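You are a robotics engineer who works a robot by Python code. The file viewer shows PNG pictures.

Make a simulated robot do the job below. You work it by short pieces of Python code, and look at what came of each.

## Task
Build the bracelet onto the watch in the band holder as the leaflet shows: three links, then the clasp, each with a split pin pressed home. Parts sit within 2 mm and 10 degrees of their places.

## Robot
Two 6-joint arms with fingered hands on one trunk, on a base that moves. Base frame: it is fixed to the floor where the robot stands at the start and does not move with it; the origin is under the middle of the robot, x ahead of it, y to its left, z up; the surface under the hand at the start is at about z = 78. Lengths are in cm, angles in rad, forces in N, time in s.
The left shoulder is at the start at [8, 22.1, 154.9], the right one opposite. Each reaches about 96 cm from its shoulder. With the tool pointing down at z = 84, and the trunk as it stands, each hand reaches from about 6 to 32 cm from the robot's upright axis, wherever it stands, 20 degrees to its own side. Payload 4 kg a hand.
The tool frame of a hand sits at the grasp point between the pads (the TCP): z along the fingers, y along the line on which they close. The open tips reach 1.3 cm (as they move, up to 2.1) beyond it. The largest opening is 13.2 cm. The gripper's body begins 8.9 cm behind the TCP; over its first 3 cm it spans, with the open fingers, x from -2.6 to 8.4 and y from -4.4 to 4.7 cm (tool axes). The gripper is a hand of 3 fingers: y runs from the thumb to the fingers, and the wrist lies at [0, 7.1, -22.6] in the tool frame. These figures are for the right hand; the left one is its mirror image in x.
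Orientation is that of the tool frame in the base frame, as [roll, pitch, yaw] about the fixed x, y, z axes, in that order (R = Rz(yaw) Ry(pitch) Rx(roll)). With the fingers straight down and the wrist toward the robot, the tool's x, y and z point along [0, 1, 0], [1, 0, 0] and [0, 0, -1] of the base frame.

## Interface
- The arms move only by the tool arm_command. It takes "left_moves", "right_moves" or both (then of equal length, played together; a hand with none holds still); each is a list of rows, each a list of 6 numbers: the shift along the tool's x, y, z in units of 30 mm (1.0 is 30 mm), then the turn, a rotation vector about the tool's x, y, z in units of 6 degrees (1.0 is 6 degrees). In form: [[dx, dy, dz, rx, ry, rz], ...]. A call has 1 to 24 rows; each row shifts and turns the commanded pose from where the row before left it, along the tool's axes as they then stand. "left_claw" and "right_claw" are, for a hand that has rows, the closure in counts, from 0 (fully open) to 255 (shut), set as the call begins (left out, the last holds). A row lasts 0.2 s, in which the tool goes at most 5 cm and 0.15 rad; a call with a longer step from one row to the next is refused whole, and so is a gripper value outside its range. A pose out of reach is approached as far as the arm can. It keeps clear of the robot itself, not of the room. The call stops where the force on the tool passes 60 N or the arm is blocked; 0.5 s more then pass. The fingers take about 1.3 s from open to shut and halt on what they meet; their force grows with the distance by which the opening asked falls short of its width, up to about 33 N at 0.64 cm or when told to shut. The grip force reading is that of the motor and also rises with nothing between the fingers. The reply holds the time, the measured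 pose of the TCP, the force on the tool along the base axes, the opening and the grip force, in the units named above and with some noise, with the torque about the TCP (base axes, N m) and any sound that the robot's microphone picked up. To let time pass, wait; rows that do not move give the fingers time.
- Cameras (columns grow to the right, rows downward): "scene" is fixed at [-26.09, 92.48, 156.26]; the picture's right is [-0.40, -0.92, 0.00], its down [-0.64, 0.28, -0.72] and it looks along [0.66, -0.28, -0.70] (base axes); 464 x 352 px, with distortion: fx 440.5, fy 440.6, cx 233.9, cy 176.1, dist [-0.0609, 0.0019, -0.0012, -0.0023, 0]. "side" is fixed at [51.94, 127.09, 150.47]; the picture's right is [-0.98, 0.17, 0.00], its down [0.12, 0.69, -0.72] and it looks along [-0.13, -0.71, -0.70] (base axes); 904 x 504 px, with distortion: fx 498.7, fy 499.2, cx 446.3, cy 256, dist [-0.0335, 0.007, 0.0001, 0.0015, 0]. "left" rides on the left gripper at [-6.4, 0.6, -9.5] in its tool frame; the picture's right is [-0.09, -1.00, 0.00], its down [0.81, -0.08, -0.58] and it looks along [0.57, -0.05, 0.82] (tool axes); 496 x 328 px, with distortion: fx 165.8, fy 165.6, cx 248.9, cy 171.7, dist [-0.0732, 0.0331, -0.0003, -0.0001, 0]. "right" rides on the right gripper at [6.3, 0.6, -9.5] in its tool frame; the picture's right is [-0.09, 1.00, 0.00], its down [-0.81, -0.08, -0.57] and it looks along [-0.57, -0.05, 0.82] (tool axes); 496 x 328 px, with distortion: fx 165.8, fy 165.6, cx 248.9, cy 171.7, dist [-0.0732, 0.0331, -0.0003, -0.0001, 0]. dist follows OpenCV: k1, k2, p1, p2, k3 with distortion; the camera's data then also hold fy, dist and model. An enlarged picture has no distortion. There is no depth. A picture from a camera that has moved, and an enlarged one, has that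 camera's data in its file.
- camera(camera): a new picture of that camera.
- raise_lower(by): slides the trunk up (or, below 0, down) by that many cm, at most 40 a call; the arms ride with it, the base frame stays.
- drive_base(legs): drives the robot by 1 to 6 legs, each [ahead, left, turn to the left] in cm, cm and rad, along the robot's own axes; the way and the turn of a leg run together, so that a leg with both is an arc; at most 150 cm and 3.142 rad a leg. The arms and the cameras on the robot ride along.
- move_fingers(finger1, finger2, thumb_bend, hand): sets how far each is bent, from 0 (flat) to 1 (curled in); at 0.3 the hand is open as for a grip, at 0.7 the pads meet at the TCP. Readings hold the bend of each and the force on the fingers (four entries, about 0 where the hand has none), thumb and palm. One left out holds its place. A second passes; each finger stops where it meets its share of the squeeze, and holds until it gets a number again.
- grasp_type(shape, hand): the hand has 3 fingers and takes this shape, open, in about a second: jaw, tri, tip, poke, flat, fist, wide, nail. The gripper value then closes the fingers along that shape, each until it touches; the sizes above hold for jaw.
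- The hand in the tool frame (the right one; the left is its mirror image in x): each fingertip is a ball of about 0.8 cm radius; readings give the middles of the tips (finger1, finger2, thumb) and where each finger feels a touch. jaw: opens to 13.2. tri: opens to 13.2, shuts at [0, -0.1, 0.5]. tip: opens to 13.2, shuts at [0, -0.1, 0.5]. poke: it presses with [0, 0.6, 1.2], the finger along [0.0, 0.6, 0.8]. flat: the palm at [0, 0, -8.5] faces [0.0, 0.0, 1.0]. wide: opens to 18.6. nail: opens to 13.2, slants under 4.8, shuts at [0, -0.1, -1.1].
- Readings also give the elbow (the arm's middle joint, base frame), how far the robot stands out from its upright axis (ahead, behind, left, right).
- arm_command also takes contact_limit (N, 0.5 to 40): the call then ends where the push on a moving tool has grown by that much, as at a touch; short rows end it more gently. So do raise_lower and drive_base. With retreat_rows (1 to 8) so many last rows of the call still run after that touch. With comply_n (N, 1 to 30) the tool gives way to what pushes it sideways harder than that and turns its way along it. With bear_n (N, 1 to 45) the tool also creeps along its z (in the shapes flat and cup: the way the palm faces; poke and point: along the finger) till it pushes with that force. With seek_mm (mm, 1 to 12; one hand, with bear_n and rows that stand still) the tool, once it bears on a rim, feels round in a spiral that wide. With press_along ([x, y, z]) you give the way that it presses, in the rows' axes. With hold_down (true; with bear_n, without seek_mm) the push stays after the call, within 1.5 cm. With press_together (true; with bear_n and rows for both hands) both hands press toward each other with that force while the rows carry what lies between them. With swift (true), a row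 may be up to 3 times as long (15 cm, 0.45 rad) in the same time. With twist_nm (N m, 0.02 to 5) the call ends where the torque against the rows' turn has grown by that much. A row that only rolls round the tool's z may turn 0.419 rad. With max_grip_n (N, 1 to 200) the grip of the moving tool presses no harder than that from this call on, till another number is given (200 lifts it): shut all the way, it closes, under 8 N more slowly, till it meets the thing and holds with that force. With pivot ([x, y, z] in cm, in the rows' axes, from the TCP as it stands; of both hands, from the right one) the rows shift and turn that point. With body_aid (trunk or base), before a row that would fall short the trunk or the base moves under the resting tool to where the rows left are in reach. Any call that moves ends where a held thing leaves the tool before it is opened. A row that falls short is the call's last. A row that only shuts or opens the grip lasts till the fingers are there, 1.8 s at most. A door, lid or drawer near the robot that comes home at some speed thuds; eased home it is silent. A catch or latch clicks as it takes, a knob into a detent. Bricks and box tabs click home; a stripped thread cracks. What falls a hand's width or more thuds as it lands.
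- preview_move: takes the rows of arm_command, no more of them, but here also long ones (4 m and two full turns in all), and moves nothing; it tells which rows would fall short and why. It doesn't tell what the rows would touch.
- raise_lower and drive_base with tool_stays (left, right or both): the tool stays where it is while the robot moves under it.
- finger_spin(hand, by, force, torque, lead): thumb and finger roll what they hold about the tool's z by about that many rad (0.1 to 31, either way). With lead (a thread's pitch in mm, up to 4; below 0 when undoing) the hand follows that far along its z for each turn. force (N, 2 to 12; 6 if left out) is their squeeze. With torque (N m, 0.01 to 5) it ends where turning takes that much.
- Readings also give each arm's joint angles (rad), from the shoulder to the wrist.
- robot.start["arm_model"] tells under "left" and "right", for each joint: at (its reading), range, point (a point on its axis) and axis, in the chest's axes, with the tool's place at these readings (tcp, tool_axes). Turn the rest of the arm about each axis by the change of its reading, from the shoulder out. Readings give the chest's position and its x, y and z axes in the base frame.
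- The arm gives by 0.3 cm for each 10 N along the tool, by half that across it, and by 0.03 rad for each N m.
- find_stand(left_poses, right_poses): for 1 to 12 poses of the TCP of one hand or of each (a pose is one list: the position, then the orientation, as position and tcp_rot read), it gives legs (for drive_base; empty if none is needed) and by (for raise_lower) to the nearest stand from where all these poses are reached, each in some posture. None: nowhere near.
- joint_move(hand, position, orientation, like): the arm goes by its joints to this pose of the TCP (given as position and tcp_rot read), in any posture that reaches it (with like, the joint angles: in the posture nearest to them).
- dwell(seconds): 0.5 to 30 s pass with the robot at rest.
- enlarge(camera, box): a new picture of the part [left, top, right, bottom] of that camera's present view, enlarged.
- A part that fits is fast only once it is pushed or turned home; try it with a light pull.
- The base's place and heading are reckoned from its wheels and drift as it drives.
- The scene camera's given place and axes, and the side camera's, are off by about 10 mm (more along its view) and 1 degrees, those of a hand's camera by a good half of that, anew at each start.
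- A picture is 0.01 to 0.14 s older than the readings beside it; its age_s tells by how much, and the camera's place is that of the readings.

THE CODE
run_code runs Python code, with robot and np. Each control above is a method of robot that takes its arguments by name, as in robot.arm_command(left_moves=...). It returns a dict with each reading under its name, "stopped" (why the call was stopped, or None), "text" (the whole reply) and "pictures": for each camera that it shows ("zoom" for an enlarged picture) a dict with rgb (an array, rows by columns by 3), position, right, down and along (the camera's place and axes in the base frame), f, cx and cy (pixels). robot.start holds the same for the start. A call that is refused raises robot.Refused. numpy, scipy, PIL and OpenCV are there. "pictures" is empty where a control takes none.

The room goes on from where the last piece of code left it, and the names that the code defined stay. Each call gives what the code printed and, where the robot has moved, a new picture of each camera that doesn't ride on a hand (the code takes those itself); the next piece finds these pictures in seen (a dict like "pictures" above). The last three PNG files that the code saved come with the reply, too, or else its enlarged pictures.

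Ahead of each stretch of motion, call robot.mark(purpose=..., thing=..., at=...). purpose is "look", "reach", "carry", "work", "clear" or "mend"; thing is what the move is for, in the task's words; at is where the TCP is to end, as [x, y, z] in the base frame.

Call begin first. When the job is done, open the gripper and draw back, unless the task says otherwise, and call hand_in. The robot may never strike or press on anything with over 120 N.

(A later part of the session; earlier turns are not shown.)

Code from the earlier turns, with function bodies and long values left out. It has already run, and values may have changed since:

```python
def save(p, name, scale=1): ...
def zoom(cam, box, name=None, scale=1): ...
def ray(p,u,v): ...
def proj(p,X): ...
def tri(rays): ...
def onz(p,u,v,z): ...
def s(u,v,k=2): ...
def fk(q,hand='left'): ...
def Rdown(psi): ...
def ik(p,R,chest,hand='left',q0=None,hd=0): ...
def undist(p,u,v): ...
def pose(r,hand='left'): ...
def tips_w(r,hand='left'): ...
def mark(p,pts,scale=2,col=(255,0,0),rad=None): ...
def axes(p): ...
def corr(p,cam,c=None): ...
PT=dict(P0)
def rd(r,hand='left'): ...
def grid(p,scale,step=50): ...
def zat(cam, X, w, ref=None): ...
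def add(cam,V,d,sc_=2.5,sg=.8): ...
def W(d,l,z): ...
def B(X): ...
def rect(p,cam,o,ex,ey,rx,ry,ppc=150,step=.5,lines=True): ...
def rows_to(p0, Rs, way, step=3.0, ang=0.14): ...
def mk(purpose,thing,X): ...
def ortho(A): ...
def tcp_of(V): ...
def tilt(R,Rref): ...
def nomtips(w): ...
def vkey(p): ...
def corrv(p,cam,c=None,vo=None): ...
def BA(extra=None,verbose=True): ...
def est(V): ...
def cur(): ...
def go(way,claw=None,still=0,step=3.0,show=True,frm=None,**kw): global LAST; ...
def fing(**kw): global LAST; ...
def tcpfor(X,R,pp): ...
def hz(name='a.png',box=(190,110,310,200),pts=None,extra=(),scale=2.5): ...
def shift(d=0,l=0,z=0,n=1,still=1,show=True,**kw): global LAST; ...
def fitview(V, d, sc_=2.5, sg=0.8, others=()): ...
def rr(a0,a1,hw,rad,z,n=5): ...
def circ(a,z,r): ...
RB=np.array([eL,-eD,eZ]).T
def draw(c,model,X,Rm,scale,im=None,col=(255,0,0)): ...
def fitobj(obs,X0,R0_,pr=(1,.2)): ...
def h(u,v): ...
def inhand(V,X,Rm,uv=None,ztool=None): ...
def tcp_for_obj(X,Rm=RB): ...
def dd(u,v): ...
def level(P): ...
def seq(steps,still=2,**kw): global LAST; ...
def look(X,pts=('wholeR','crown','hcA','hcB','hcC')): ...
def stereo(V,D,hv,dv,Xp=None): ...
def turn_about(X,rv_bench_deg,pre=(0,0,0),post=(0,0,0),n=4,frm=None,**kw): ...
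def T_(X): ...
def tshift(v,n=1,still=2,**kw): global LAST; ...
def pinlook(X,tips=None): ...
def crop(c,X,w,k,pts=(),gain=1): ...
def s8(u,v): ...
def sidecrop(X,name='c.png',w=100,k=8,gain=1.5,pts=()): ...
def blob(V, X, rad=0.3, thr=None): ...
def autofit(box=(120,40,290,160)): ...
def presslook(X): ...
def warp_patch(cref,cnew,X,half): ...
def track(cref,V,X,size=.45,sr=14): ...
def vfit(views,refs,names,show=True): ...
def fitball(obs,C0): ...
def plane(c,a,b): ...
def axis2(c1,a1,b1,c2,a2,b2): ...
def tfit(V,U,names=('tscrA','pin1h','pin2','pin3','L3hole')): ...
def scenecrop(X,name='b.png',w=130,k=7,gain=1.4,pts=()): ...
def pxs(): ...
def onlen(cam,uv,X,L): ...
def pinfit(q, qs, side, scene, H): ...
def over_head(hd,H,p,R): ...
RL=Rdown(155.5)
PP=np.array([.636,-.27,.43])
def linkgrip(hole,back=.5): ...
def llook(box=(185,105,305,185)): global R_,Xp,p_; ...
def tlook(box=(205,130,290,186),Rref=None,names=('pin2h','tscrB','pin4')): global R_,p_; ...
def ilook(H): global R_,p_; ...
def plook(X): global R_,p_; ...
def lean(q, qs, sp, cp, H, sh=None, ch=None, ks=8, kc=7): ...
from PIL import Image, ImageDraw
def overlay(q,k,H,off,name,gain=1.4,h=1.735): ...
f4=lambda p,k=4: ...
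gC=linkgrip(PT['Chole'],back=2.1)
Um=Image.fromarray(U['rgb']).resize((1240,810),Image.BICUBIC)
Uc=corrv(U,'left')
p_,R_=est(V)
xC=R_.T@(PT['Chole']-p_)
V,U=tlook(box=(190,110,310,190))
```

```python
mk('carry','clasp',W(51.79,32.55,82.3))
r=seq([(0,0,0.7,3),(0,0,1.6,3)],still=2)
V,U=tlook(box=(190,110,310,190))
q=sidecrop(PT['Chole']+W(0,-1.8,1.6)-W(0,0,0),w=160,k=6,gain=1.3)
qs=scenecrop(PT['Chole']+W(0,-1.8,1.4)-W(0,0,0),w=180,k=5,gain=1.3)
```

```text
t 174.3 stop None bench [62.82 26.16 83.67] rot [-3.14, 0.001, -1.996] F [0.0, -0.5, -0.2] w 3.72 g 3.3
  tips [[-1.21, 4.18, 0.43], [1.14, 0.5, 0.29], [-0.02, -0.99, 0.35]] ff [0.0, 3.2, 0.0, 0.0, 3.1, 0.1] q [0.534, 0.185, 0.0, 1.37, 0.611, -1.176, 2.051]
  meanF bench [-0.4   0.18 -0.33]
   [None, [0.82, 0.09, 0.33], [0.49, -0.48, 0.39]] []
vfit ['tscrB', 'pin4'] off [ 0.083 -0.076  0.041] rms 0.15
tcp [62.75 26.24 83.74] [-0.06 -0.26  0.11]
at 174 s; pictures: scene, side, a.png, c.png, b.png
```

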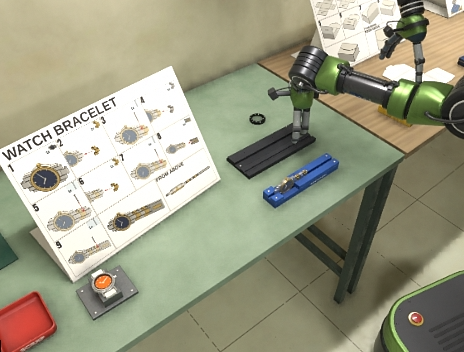

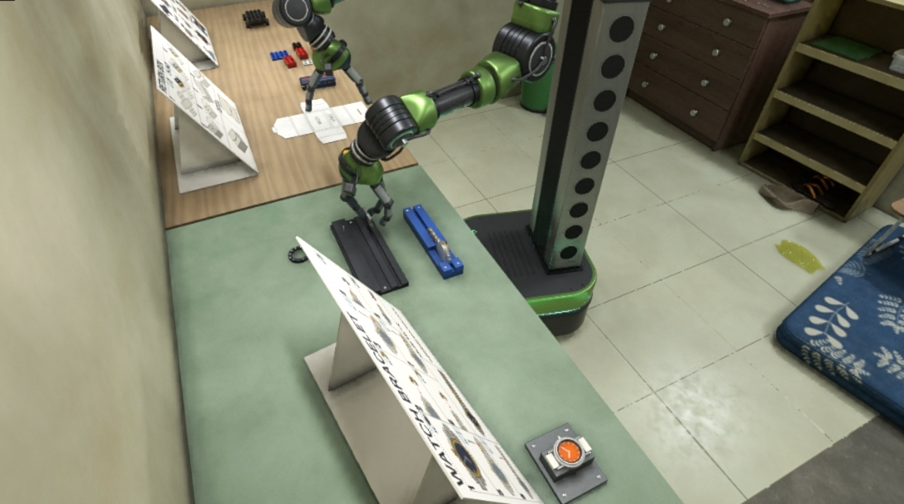

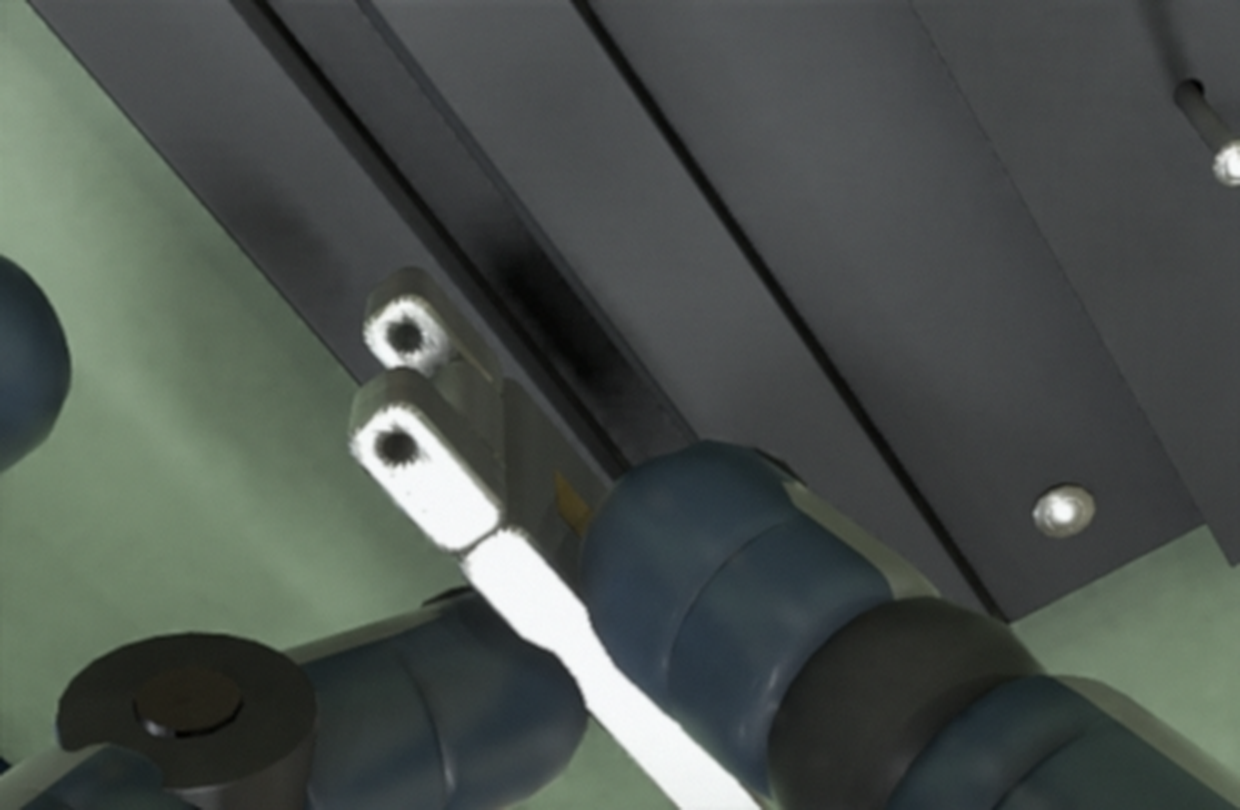

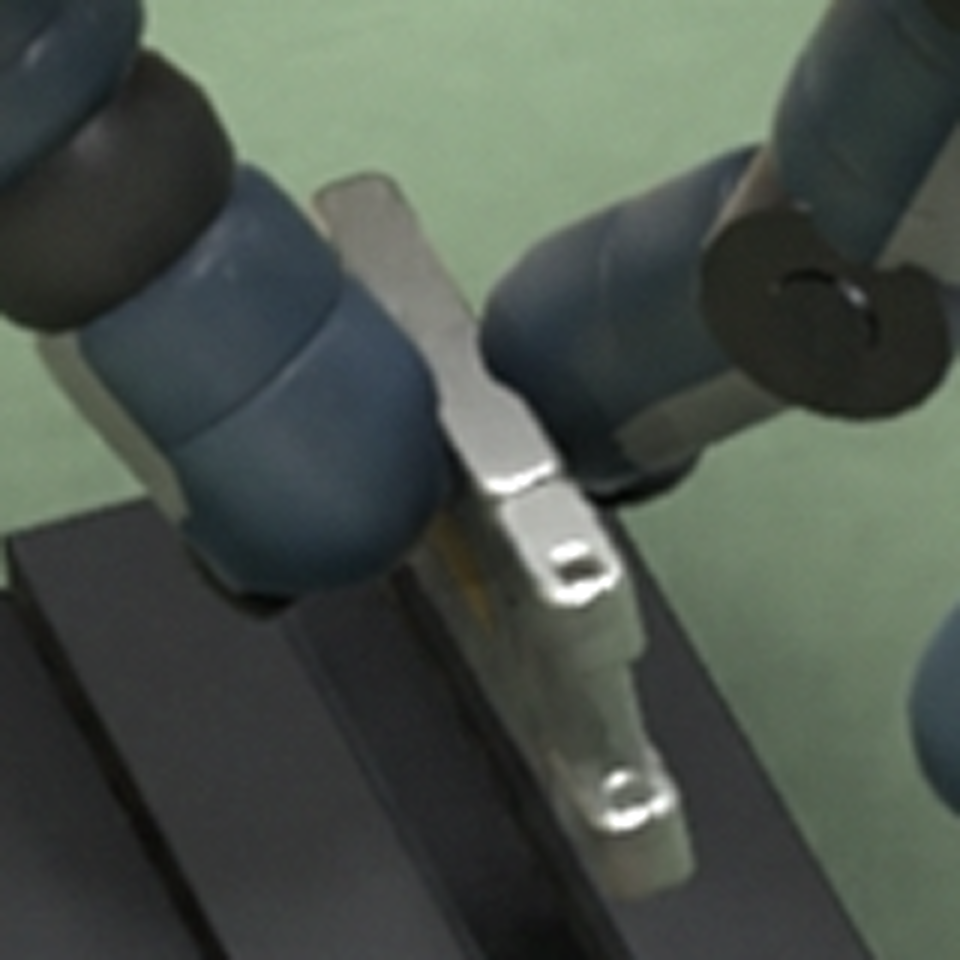

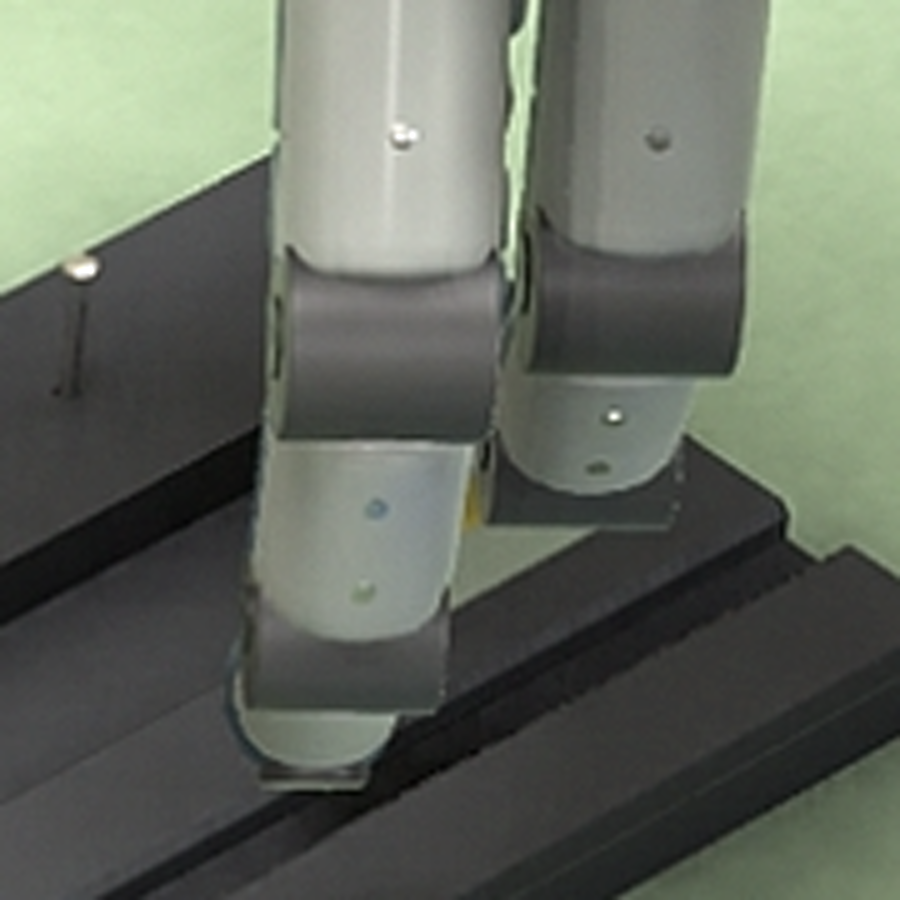

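```python
from scipy.optimize import least_squares
from scipy.spatial.transform import Rotation as Rot
fitview(V,{'tscrB':(1064,510),'pin4':(1232,163)},others=[(U,{})])
p_,R_=est(V); print(B(p_).round(3))
Vc=corrv(V,'left')
print(RB)
# clasp model in bench axes about the top hole
CM=dict(top=(0,0,0),low=(0.01,0,-1.80),end=(0,-4.21,0))
def cpose(x,X0):
    return X0+RB@x[:3], Rot.from_rotvec(RB@x[3:6]).as_matrix()@RB
def cfit(Vc,hand,edges,q,side,ks,X0):
    def f(x):
        X,Rm=cpose(x,X0); e=[]
        P=lambda n:X+Rm@np.array(CM[n])
        for n,p in hand.items(): e+=list((np.array(proj(Vc,P(n)))+.5)*2.5-.5-p)
        for (dd,p) in edges:
            a=(np.array(proj(Vc,X+Rm@np.array([dd,-1,0])))+.5)*2.5-.5; b=(np.array(proj(Vc,X+Rm@np.array([dd,-3,0])))+.5)*2.5-.5
            t=(b-a)/np.linalg.norm(b-a); e.append(0.5*np.cross(t,np.array(p)-a))
        for n,p in side.items(): e+=list(0.5*((np.array(proj(q,P(n)))+.5)*ks-.5+x[6:8]-p))
        e+=list(x[6:8]/6)
        e.append(((R_.T@(X-p_))[2]-0.03)/0.03)
        return np.array(e)
    s=least_squares(f,np.zeros(8),x_scale=[1,1,1,.1,.1,.1,100,100])
    X,Rm=cpose(s.x,X0)
    print('hole',B(X).round(3),'rot deg about D,L,z',np.degrees(s.x[3:6]).round(2),'side off',s.x[6:].round(1),'res',s.fun.round(1))
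    return X,Rm
print(B(RB@np.array([1.,0,0]))-B(np.zeros(3)))
X,Rm=cfit(Vc,dict(top=(397,446),low=(404,336)),[(-0.255,(465,572)),(-0.255,(679,808)),(0.255,(525,537)),(0.255,(760,808))],q,dict(top=(577,568),low=(625,794),end=(351,177)),6,p_+R_@xC)
print('in tool',(R_.T@(X-p_)).round(3))
```

```text
view off [ 0.058 -0.045  0.089] res [-0.8  0.5  0.8 -0.2]
[62.718 26.267 83.791]
[[-0.2680792  -0.96339688  0.        ]
 [ 0.96339688 -0.2680792   0.        ]
 [ 0.         -0.          1.        ]]
[-2.37255885e-17  1.00000000e+00  0.00000000e+00]
hole [62.509 27.721 83.737] rot deg about D,L,z [  4.88   3.26 -89.84] side off [-5.3  3.1] res [ 0.6  0.4  0.7 -1.5 -1.5 -1.7  0.3 -0.2 -0.6 -0.9  2.6  1.1 -1.7 -0.4
 -0.9  0.5  0.7]
in tool [-0.979  1.095  0.051]
at 174 s; pictures: none, as the robot has not moved
```

```python
MB=np.column_stack([W(1,0,0)-W(0,0,0),W(0,1,0)-W(0,0,0),[0,0,1.]]); print(MB,np.linalg.det(MB))
def cpose(x,X0):
    return X0+MB@x[:3], Rot.from_rotvec(MB@x[3:6]).as_matrix()@MB
CM['low']=(0,0,-1.80)
X,Rm=cfit(Vc,dict(top=(397,446),low=(404,336)),[(-0.255,(465,572)),(-0.255,(679,808)),(0.255,(525,537)),(0.255,(760,808))],q,dict(top=(577,568),low=(625,794),end=(351,177)),6,p_+R_@xC)
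xC1=R_.T@(X-p_); RhC=R_.T@Rm
print('in tool',xC1.round(3))
# hand orientation that makes the clasp upright
Rt=MB@RhC.T
print(np.degrees(MB.T@Rot.from_matrix(Rt@RL.T).as_rotvec()).round(2))
Xt=W(51.60,33.15,82.2)
pt=Xt-Rt@xC1; print('tcp',B(pt).round(2))
for nm,t in dict(f1=(-1.21,4.18,.43),f2=(1.14,.5,.29),th=(-.02,-.99,.35),f1nail=(-1.2,4.3,1.32),f2nail=(1.14,0.75,1.36),thnail=(0,-1.4,1.36)).items(): print(nm,B(pt+Rt@np.array(t)).round(2))
```

```text
[[ 0.96339688 -0.2680792   0.        ]
 [ 0.2680792   0.96339688  0.        ]
 [ 0.          0.          1.        ]] 1.0
hole [62.509 27.721 83.737] rot deg about D,L,z [1.03 4.86 0.08] side off [-5.3  3.2] res [ 0.6  0.4  0.7 -1.5 -1.5 -1.7  0.2 -0.2 -0.6 -0.9  2.6  1.1 -1.7 -0.4
 -0.9  0.5  0.7]
in tool [-0.979  1.095  0.051]
[-1.11 -5.11 -0.03]
tcp [51.8 31.7 82.3]
f1 [49.43 35.3  81.58]
f2 [50.71 31.14 81.92]
th [52.6  31.07 82.03]
f1nail [49.41 35.36 80.69]
f2nail [50.62 31.28 80.83]
thnail [52.99 30.77 81.06]
at 174 s; pictures: none, as the robot has not moved
```

```python
r=fing(finger1=0.41)
Rt=Rot.from_rotvec(MB@np.radians([-0.7,-4.9,0])).as_matrix()@RL
pt=W(51.60,33.0,83.6)-Rt@xC1
p0,R0=cur()
Rmid=Rot.from_rotvec(MB@np.radians([-0.35,-2.5,0])).as_matrix()@RL
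way=[(W(60.5,27.2,84.7),RL),(W(57,29,85.0),Rmid),(W(53.3,30.8,84.9),Rt),(pt+np.array([0,0,0.6]),Rt),(pt,Rt)]
print(B(pt))
r=go(way,still=2,step=2.0)
V,U,q=llook()
```

```text
t 175.2 stop None bench [62.84 26.15 83.67] rot [-3.14, 0.001, -1.998] F [0.1, 0.6, -0.6] w 4.98 g 2.1
  tips [[-1.22, 5.17, 0.47], [1.19, 0.45, 0.36], [0.03, -1.21, 0.4]] ff [0.0, 2.0, 0.0, 0.1, 1.9, 0.0] q [0.534, 0.187, 0.0, 1.37, 0.611, -1.176, 2.051]
  bend [0.44, 0.72, 0.68] [('left_touch', [None, [0.8, -0.15, 0.29], [0.51, -0.66, 0.4]])]
[51.80212984 31.54676204 83.68653408]
t 177.5 stop None bench [51.84 31.52 83.63] rot [-3.067, 0.046, -1.996] F [-0.4, 0.5, -0.7] w 5.02 g 2.1
  tips [[-1.22, 5.17, 0.47], [1.19, 0.45, 0.36], [0.03, -1.21, 0.4]] ff [0.0, 2.1, 0.1, 0.0, 2.1, 0.0] q [0.782, -0.079, 0.0, 1.66, 0.73, -1.295, 1.812]
vfit ['hcC', 'P1', 'P2'] off [ 0.093  0.023 -0.138] rms 0.25
pred link [51.73 31.61 83.76] [-1.51 -4.48 -1.93]
at 178 s; pictures: scene, side, a.png, c.png
```

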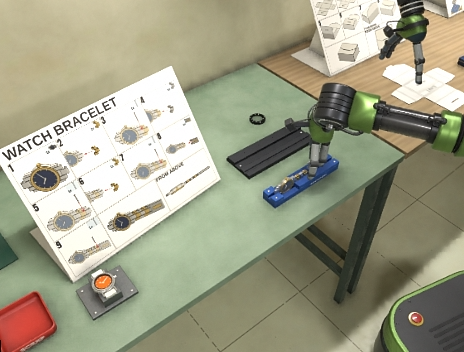

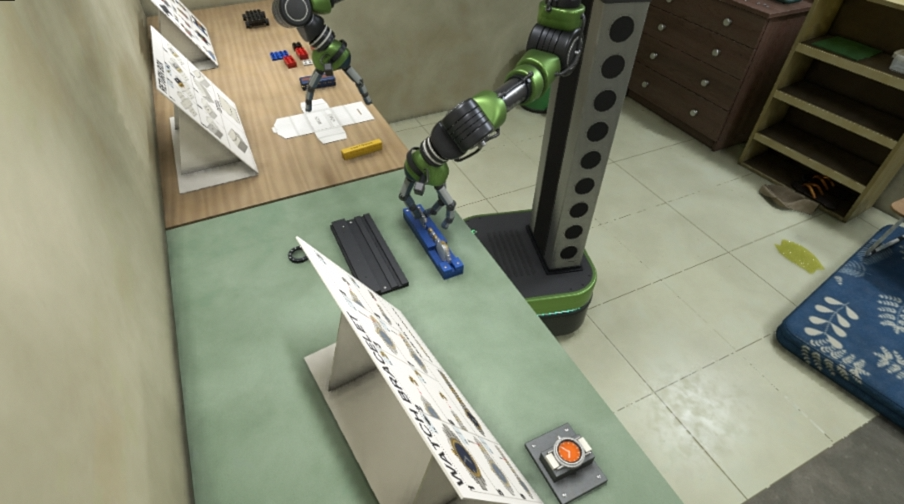

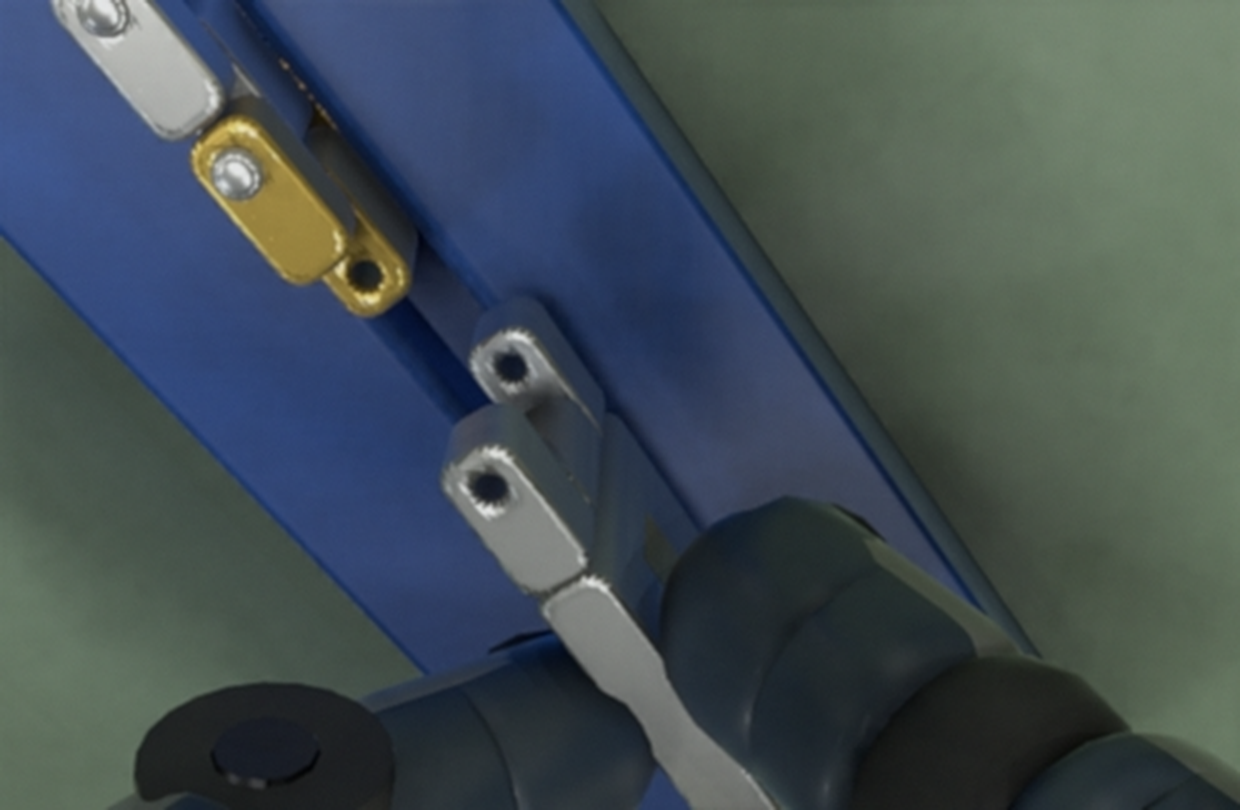

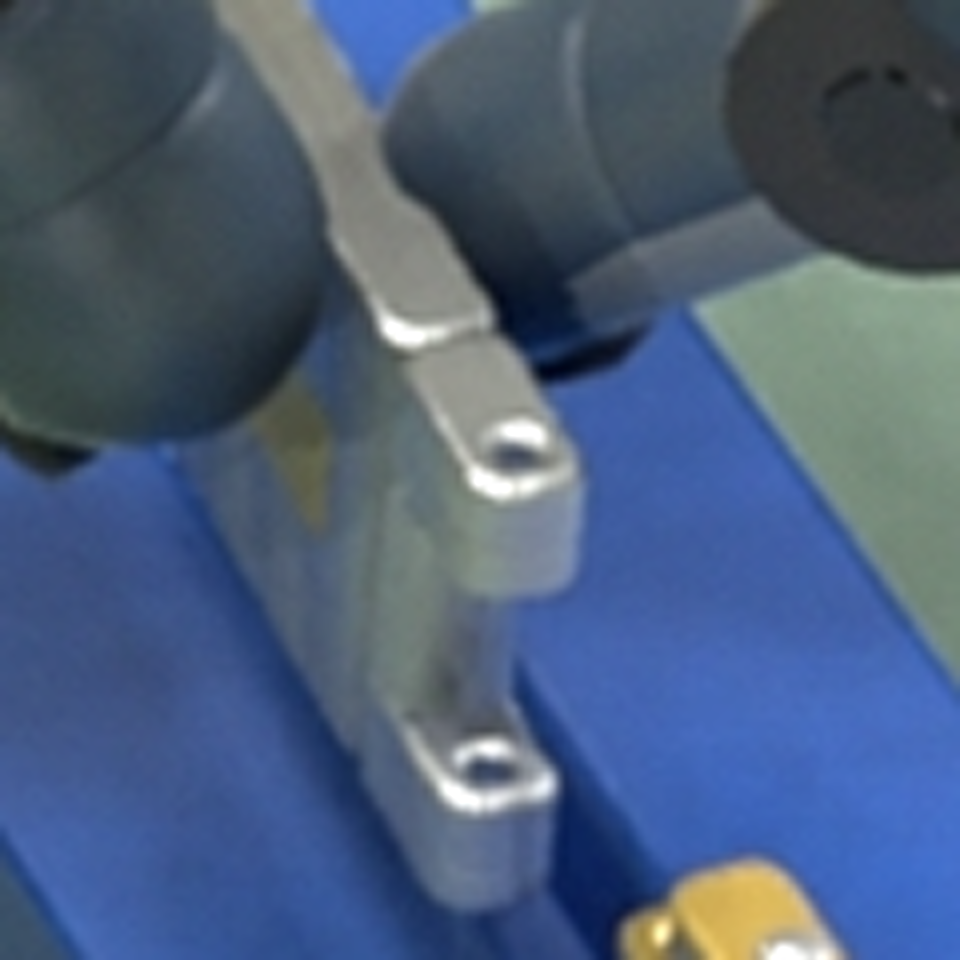

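```python
Xg=W(51.65,32.0,82.8)
q=sidecrop(Xg,w=170,k=6,gain=1.3)
qs=scenecrop(Xg,w=180,k=5,gain=1.3)
Image.fromarray(U['rgb']).resize((1240,810),Image.BICUBIC).save('a.png')
Uc=corrv(U,'left');Vc=corrv(V,'left')
for nm in ('hcC','hcA','hcB','P1','P2','P3','hs3','hs4'):
    print(nm,((np.array(proj(Uc,PT[nm]))+.5)*2.5-.5).round(0),((np.array(proj(Vc,PT[nm]))+.5)*2.5-.5).round(0),((np.array(proj(q,PT[nm]))+.5)*6-.5).round(0),((np.array(proj(qs,PT[nm]))+.5)*5-.5).round(0))
print(B(onz(Vc,*h(364,274),81.52)).round(3),B(onz(Vc,*h(236,174),82.33)).round(3))
```

```text
hcC [478. 404.] [-298.  -79.] [1309. 1319.] [  75. 1117.]
hcA [669. 223.] [ 183. -537.] [ 627. 1535.] [-297.  828.]
hcB [585. 300.] [ -28. -341.] [ 909. 1448.] [-149.  946.]
P1 [576. 372.] [ -51. -161.] [ 919. 1151.] [-30. 799.]
P2 [636. 442.] [102.  16.] [ 831. 1027.] [ 74. 735.]
P3 [691. 503.] [240. 170.] [742. 908.] [176. 671.]
hs3 [1014.  779.] [1055.  867.] [-111.  195.] [873. 216.]
hs4 [921. 831.] [819. 996.] [303.  78.] [1114.  384.]
[51.62  34.025 81.52 ] [51.622 35.198 82.33 ]
at 178 s; pictures: c.png, b.png, a.png
```

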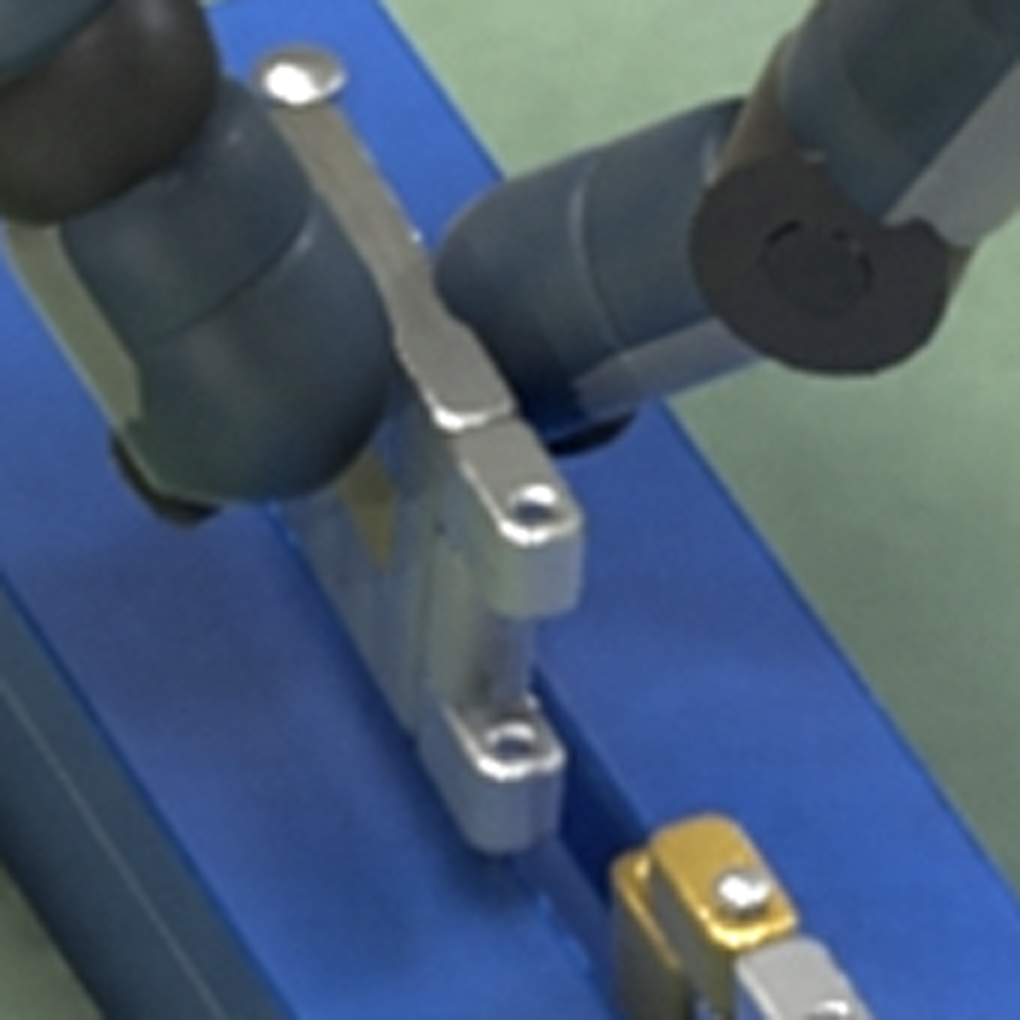

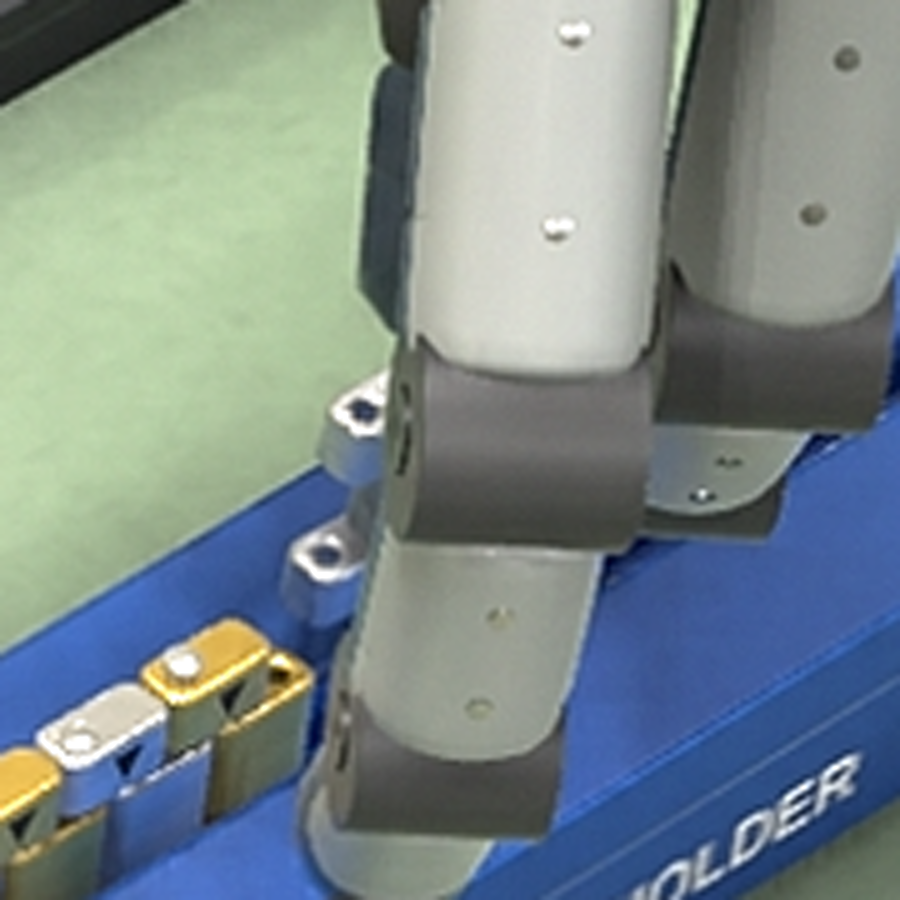

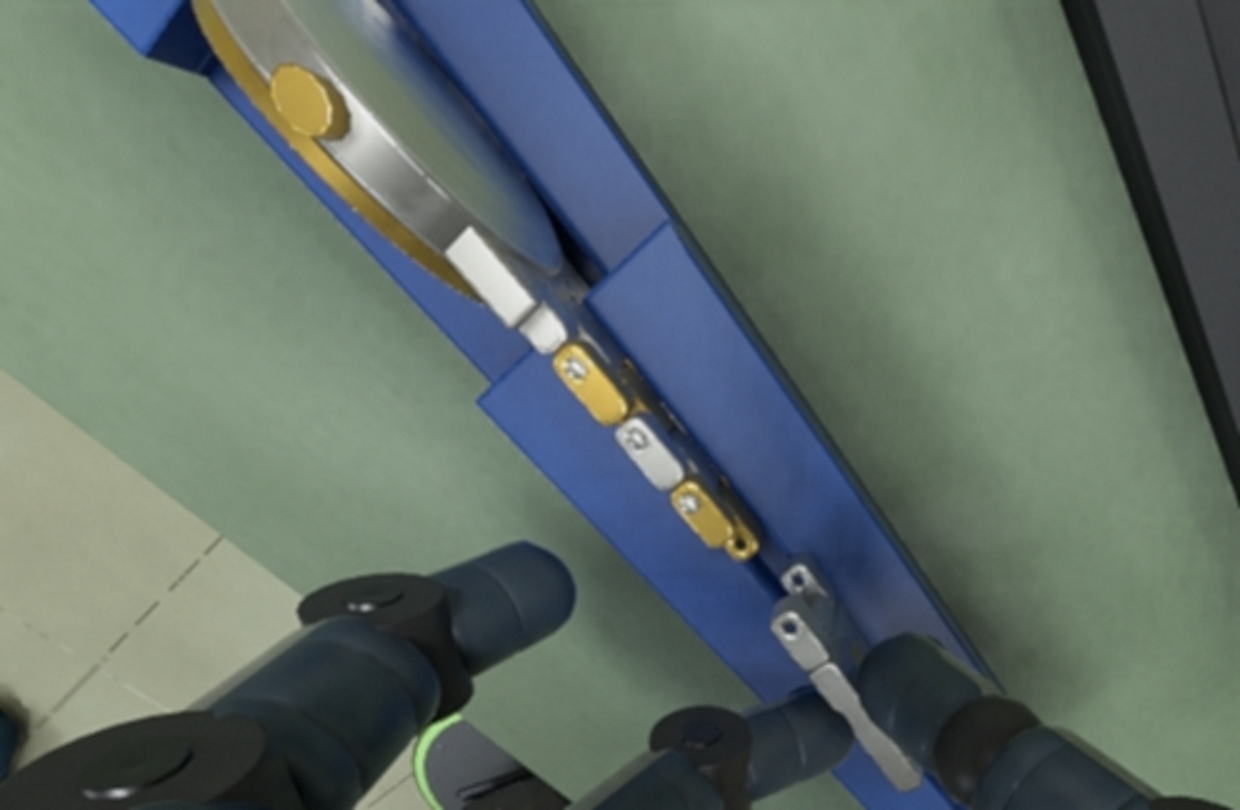

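```python
PT['T3']=W(51.62,34.01,81.52)
def cfit2(obs,edges,X0):
    # obs: list of (view,k,offset,weight,{name:px})
    def f(x):
        X,Rm=cpose(x,X0); e=[]
        for (Vw,k,off,w,d) in obs:
            for n,p in d.items():
                ww=w*(0.4 if n=='end' else 1)
                e+=list(ww*((np.array(proj(Vw,X+Rm@np.array(CM[n])))+.5)*k-.5+off-np.array(p)))
        for (Vw,dd,p) in edges:
            a=(np.array(proj(Vw,X+Rm@np.array([dd,-1,0])))+.5)*2.5-.5; b=(np.array(proj(Vw,X+Rm@np.array([dd,-3,0])))+.5)*2.5-.5
            t=(b-a)/np.linalg.norm(b-a); v=np.array(p)-a; e.append(0.5*(t[0]*v[1]-t[1]*v[0]))
        return np.array(e)
    s=least_squares(f,np.zeros(6),x_scale=[1,1,1,.1,.1,.1])
    X,Rm=cpose(s.x,X0)
    print('hole',B(X).round(3),'rot deg about D,L,z',np.degrees(s.x[3:6]).round(2),'res',s.fun.round(1))
    for n,c in dict(footF=(0,0.25,-2.42),footR=(0,-4.15,-2.42),topR=(0,-4.15,0)).items(): print(' ',n,B(X+Rm@np.array(c)).round(3))
    return X,Rm
z2=np.zeros(2)
X,Rm=cfit2([(Vc,2.5,z2,1,dict(top=(489,487),low=(511,367))),(Uc,2.5,z2,2,dict(end=(910,783))),
 (q,6,np.array([0,-2]),.6,dict(top=(535,507),low=(511,741),end=(306,108))),(qs,5,np.array([3,3]),.7,dict(top=(363,410),low=(326,556)))],
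 [(Vc,-.255,(548,614)),(Vc,-.255,(689,806)),(Vc,.255,(611,590)),(Vc,.255,(775,808))],W(51.7,33,83.6))
p_,R_=est(V); print('in tool',(R_.T@(X-p_)).round(3), B(p_))
```

```text
hole [51.951 32.943 83.652] rot deg about D,L,z [ 0.43 -5.25 -3.54] res [ 0.6  2.7 -1.2 -0.8  2.6  7.1 -2.   0.8  0.8  5.8 -3.5 -1.7 -0.6 -1.1
 -2.1  0.7 -3.2  0.2 -0.2 -1.2]
  footF [52.188 33.204 81.245]
  footR [51.919 28.813 81.199]
  topR [51.697 28.802 83.609]
in tool [-1.083  0.836  0.011] [51.89400889 31.57696599 83.6759673 ]
at 178 s; pictures: none, as the robot has not moved
```

```python
xC2=R_.T@(X-p_); RhC=R_.T@Rm
def aimC(Xt,extra=(0,0,0)):
    Rt=Rot.from_rotvec(MB@np.radians(extra)).as_matrix()@MB@RhC.T
    return Xt-Rt@xC2,Rt
pt,Rt=aimC(W(51.58,33.02,83.35))
print(B(pt).round(2),np.degrees(MB.T@Rot.from_matrix(Rt@RL.T).as_rotvec()).round(2))
Rmid=Rot.from_rotvec(0.5*Rot.from_matrix(Rt@R_.T).as_rotvec()).as_matrix()@R_
r=go([((p_+pt)/2+np.array([0,0,.1]),Rmid),(pt,Rt)],frm=(p_,R_),still=3,step=0.2)
def clook():
    V,U,_=llook()
    Xg=W(51.65,32.3,82.4)
    q=sidecrop(Xg,w=170,k=6,gain=1.3); qs=scenecrop(Xg,w=180,k=5,gain=1.3)
    return V,U,q,qs
V,U,q,qs=clook()
```

```text
[51.61 31.65 83.39] [-1.04  0.1   3.64]
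t 178.8 stop None bench [51.69 31.57 83.29] rot [-3.139, -0.02, -1.93] F [0.6, 0.5, -0.8] w 5.02 g 2.5
  tips [[-1.22, 5.17, 0.47], [1.19, 0.45, 0.36], [0.03, -1.21, 0.4]] ff [0.0, 2.0, 0.1, 0.1, 2.1, 0.0] q [0.757, -0.045, 0.0, 1.632, 0.654, -1.309, 1.946]
vfit ['hcB', 'hcC', 'P1', 'P2'] off [-0.028 -0.033  0.049] rms 0.24
pred link [51.38 31.67 83.3 ] [-1.99  1.03  1.85]
at 179 s; pictures: scene, side, a.png, c.png, b.png
```

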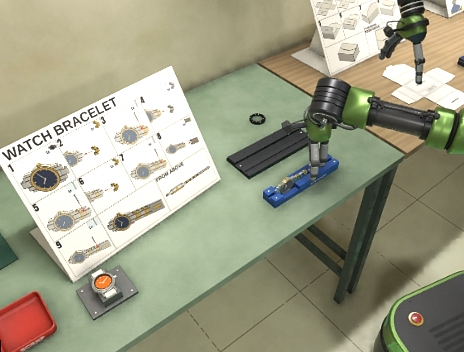

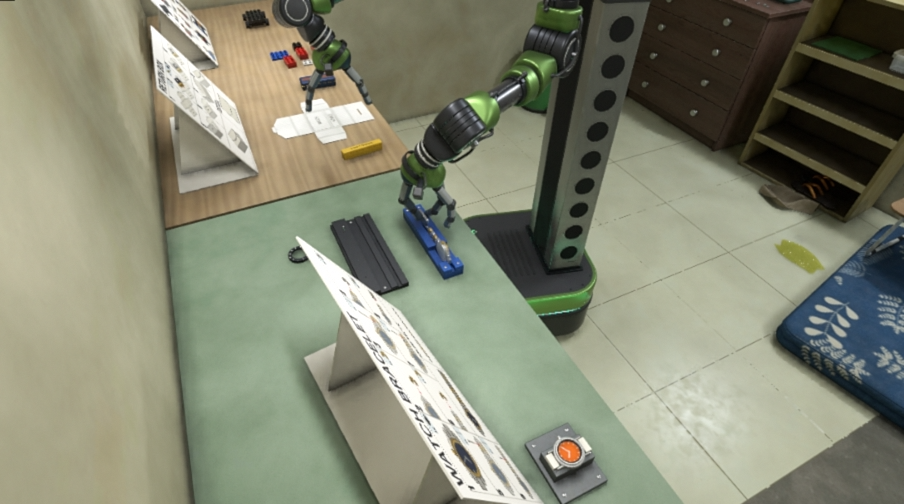

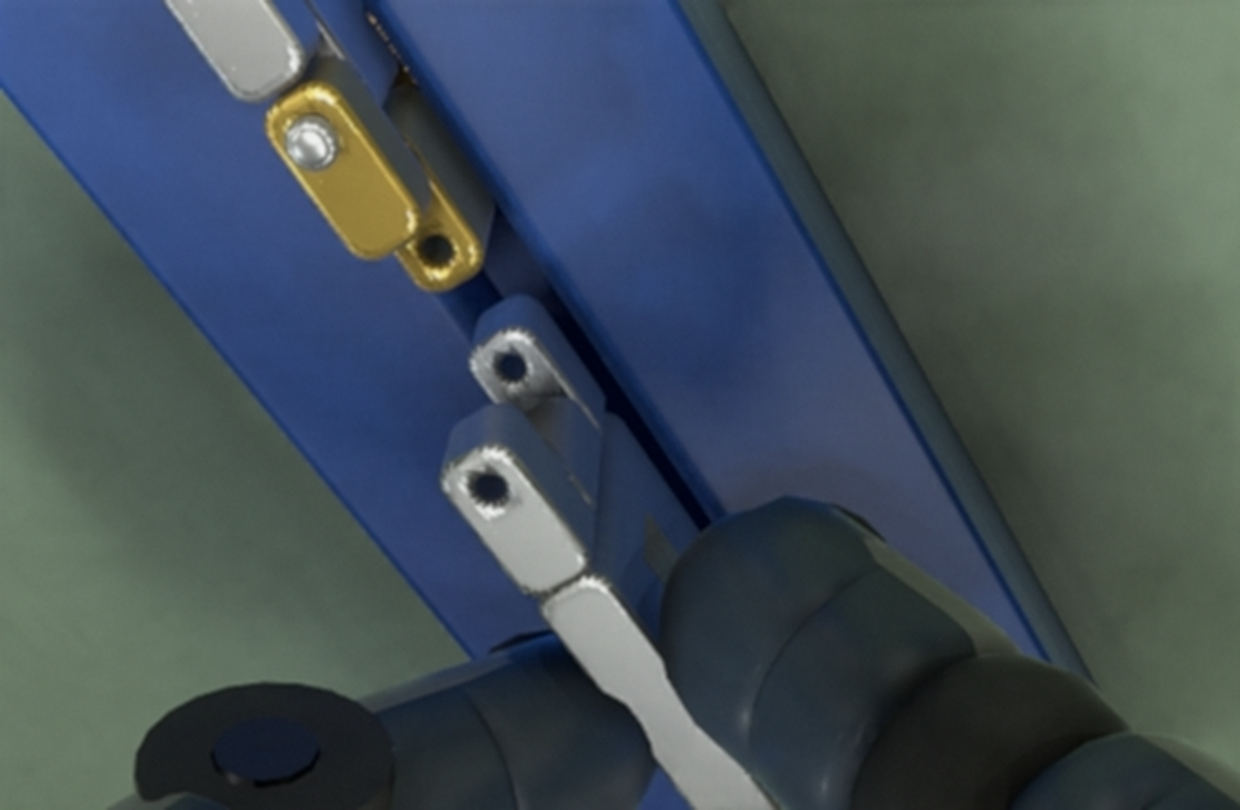

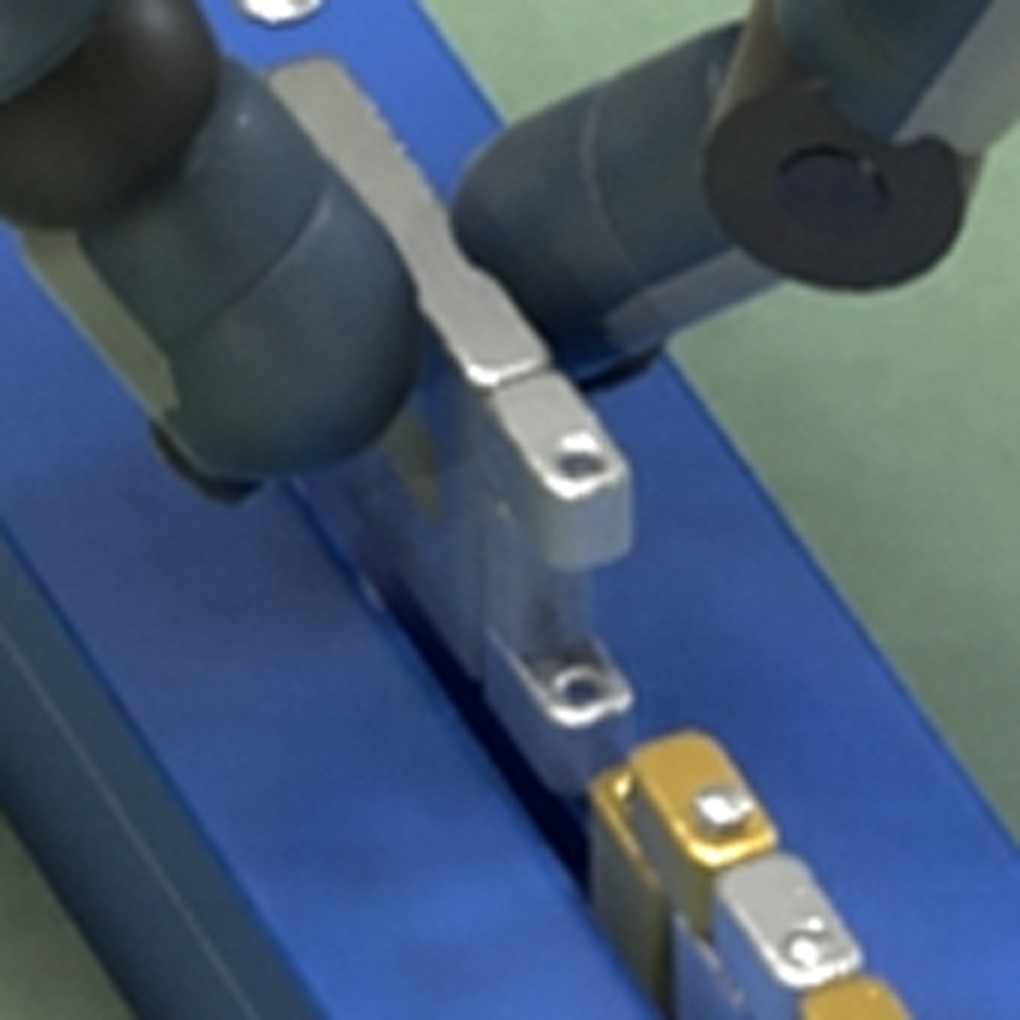

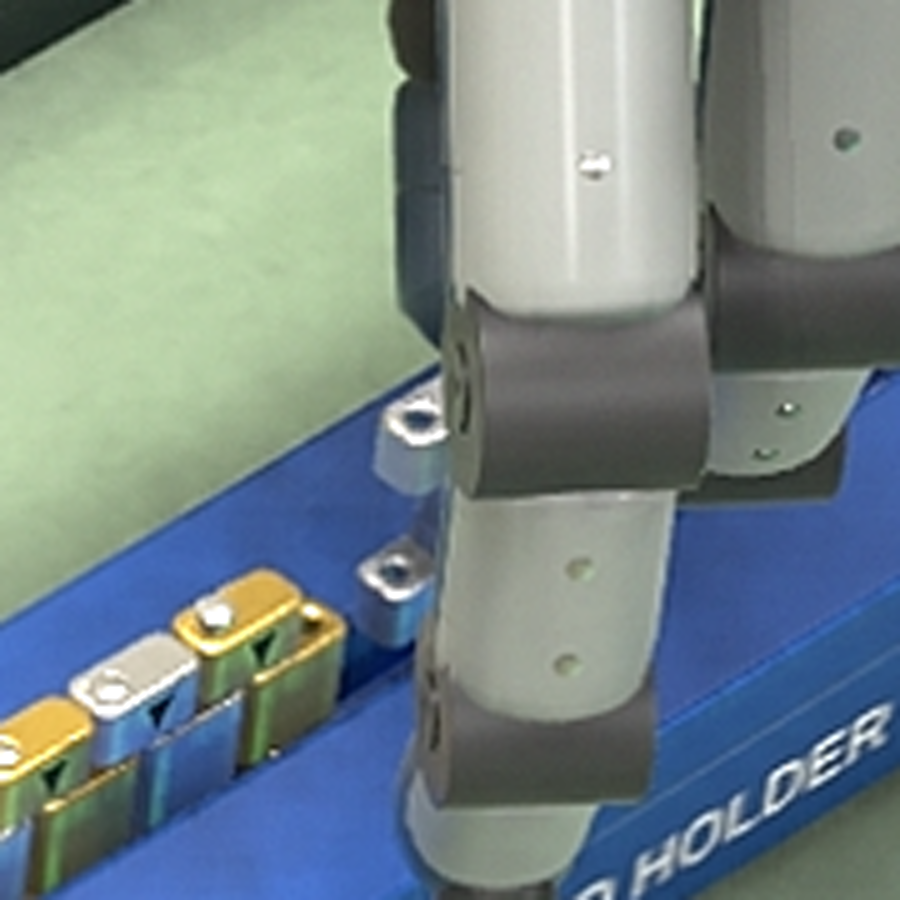

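```python
Uc=corrv(U,'left');Vc=corrv(V,'left')
px=lambda Vw,X,k:((np.array(proj(Vw,X))+.5)*k-.5).round(0)
for nm in ('P2','P3','T3'):
    print(nm,px(Vc,PT[nm],2.5),px(q,PT[nm],6),px(qs,PT[nm],5))
HAND=dict(top=(489,487),low=(511,367))
EDG=lambda Vc:[(Vc,-.255,(548,614)),(Vc,-.255,(689,806)),(Vc,.255,(611,590)),(Vc,.255,(775,808))]
X,Rm=cfit2([(Vc,2.5,z2,1,HAND),
 (q,6,np.array([0,-2]),.6,dict(top=(579,461),low=(577,689),end=(299,64))),(qs,5,np.array([3,3]),.7,dict(top=(418,419),low=(394,570)))],EDG(Vc),W(51.6,33,83.3))
p_,R_=est(V); print('in tool',(R_.T@(X-p_)).round(3), B(p_), 'rigid',B(p_+R_@xC2).round(3))
print(B(onz(Vc,*h(436,250),81.52)).round(3),B(onz(Vc,*h(312,143),82.33)).round(3))
# groove edges in the side view (far +D lip, near -D lip)
for p in ((300,490),(560,830)): print(B(onz(q,(p[0]+.5)/6-.5,(p[1]+2.5)/6-.5,80.68)).round(2))
```

```text
P2 [187. -33.] [810. 944.] [106. 685.]
P3 [319. 140.] [721. 825.] [208. 622.]
T3 [442. 254.] [641. 795.] [300. 620.]
hole [51.574 33.083 83.339] rot deg about D,L,z [-1.13  0.11  0.76] res [ 0.9  3.8  2.6  1.2  0.6  1.1  3.4  2.5 -2.3 -3.  -5.1 -0.7 -3.2  3.6
 -3.5  0.3  0.2 -0.3]
  footF [51.566 33.285 80.915]
  footR [51.625 28.887 81.001]
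  topR [51.629 28.934 83.421]
in tool [-1.174  0.821 -0.166] [51.53999191 31.64778926 83.20220673] rigid [51.506 33.015 83.164]
[51.602 34.051 81.52 ] [51.618 35.217 82.33 ]
[51.96 29.63 80.68]
[51.81 33.21 80.68]
at 179 s; pictures: none, as the robot has not moved
```

```python
def t2(sp,cp,so=(0,-2),co=(3,3),ks=6,kc=5):
    f=lambda p,o,k:((p[0]-o[0]+.5)/k-.5,(p[1]-o[1]+.5)/k-.5)
    r_=tri([ray(q,*f(sp,so,ks)),ray(qs,*f(cp,co,kc))]); return B(r_[0]).round(3),np.round(r_[1],3)
print('top',t2((579,461),(418,419)),'low',t2((577,689),(394,570)),'P3 head',t2((722,807),(213,613)),'P2',t2((809,943),(110,688)))
PT['P3h']=W(51.62,35.195,82.33); PT['T3']=W(51.615,34.005,81.52)
Image.fromarray(U['rgb']).resize((1240,810),Image.BICUBIC).save('a.png')
for nm in ('hcC','hcA','hcB','P1','P2','P3h','T3','crown'): print(nm,px(Uc,PT[nm],2.5))
```

```text
top (array([51.552, 33.015, 83.3  ]), array([0.004, 0.004])) low (array([51.584, 32.985, 81.54 ]), array([0.009, 0.009])) P3 head (array([51.614, 35.186, 82.329]), array([0.006, 0.006])) P2 (array([51.593, 36.372, 82.201]), array([0.004, 0.004]))
hcC [508. 364.]
hcA [724. 184.]
hcB [628. 262.]
P1 [612. 343.]
P2 [670. 423.]
P3h [721. 494.]
T3 [771. 537.]
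crown [331.  28.]
at 179 s; pictures: a.png
```

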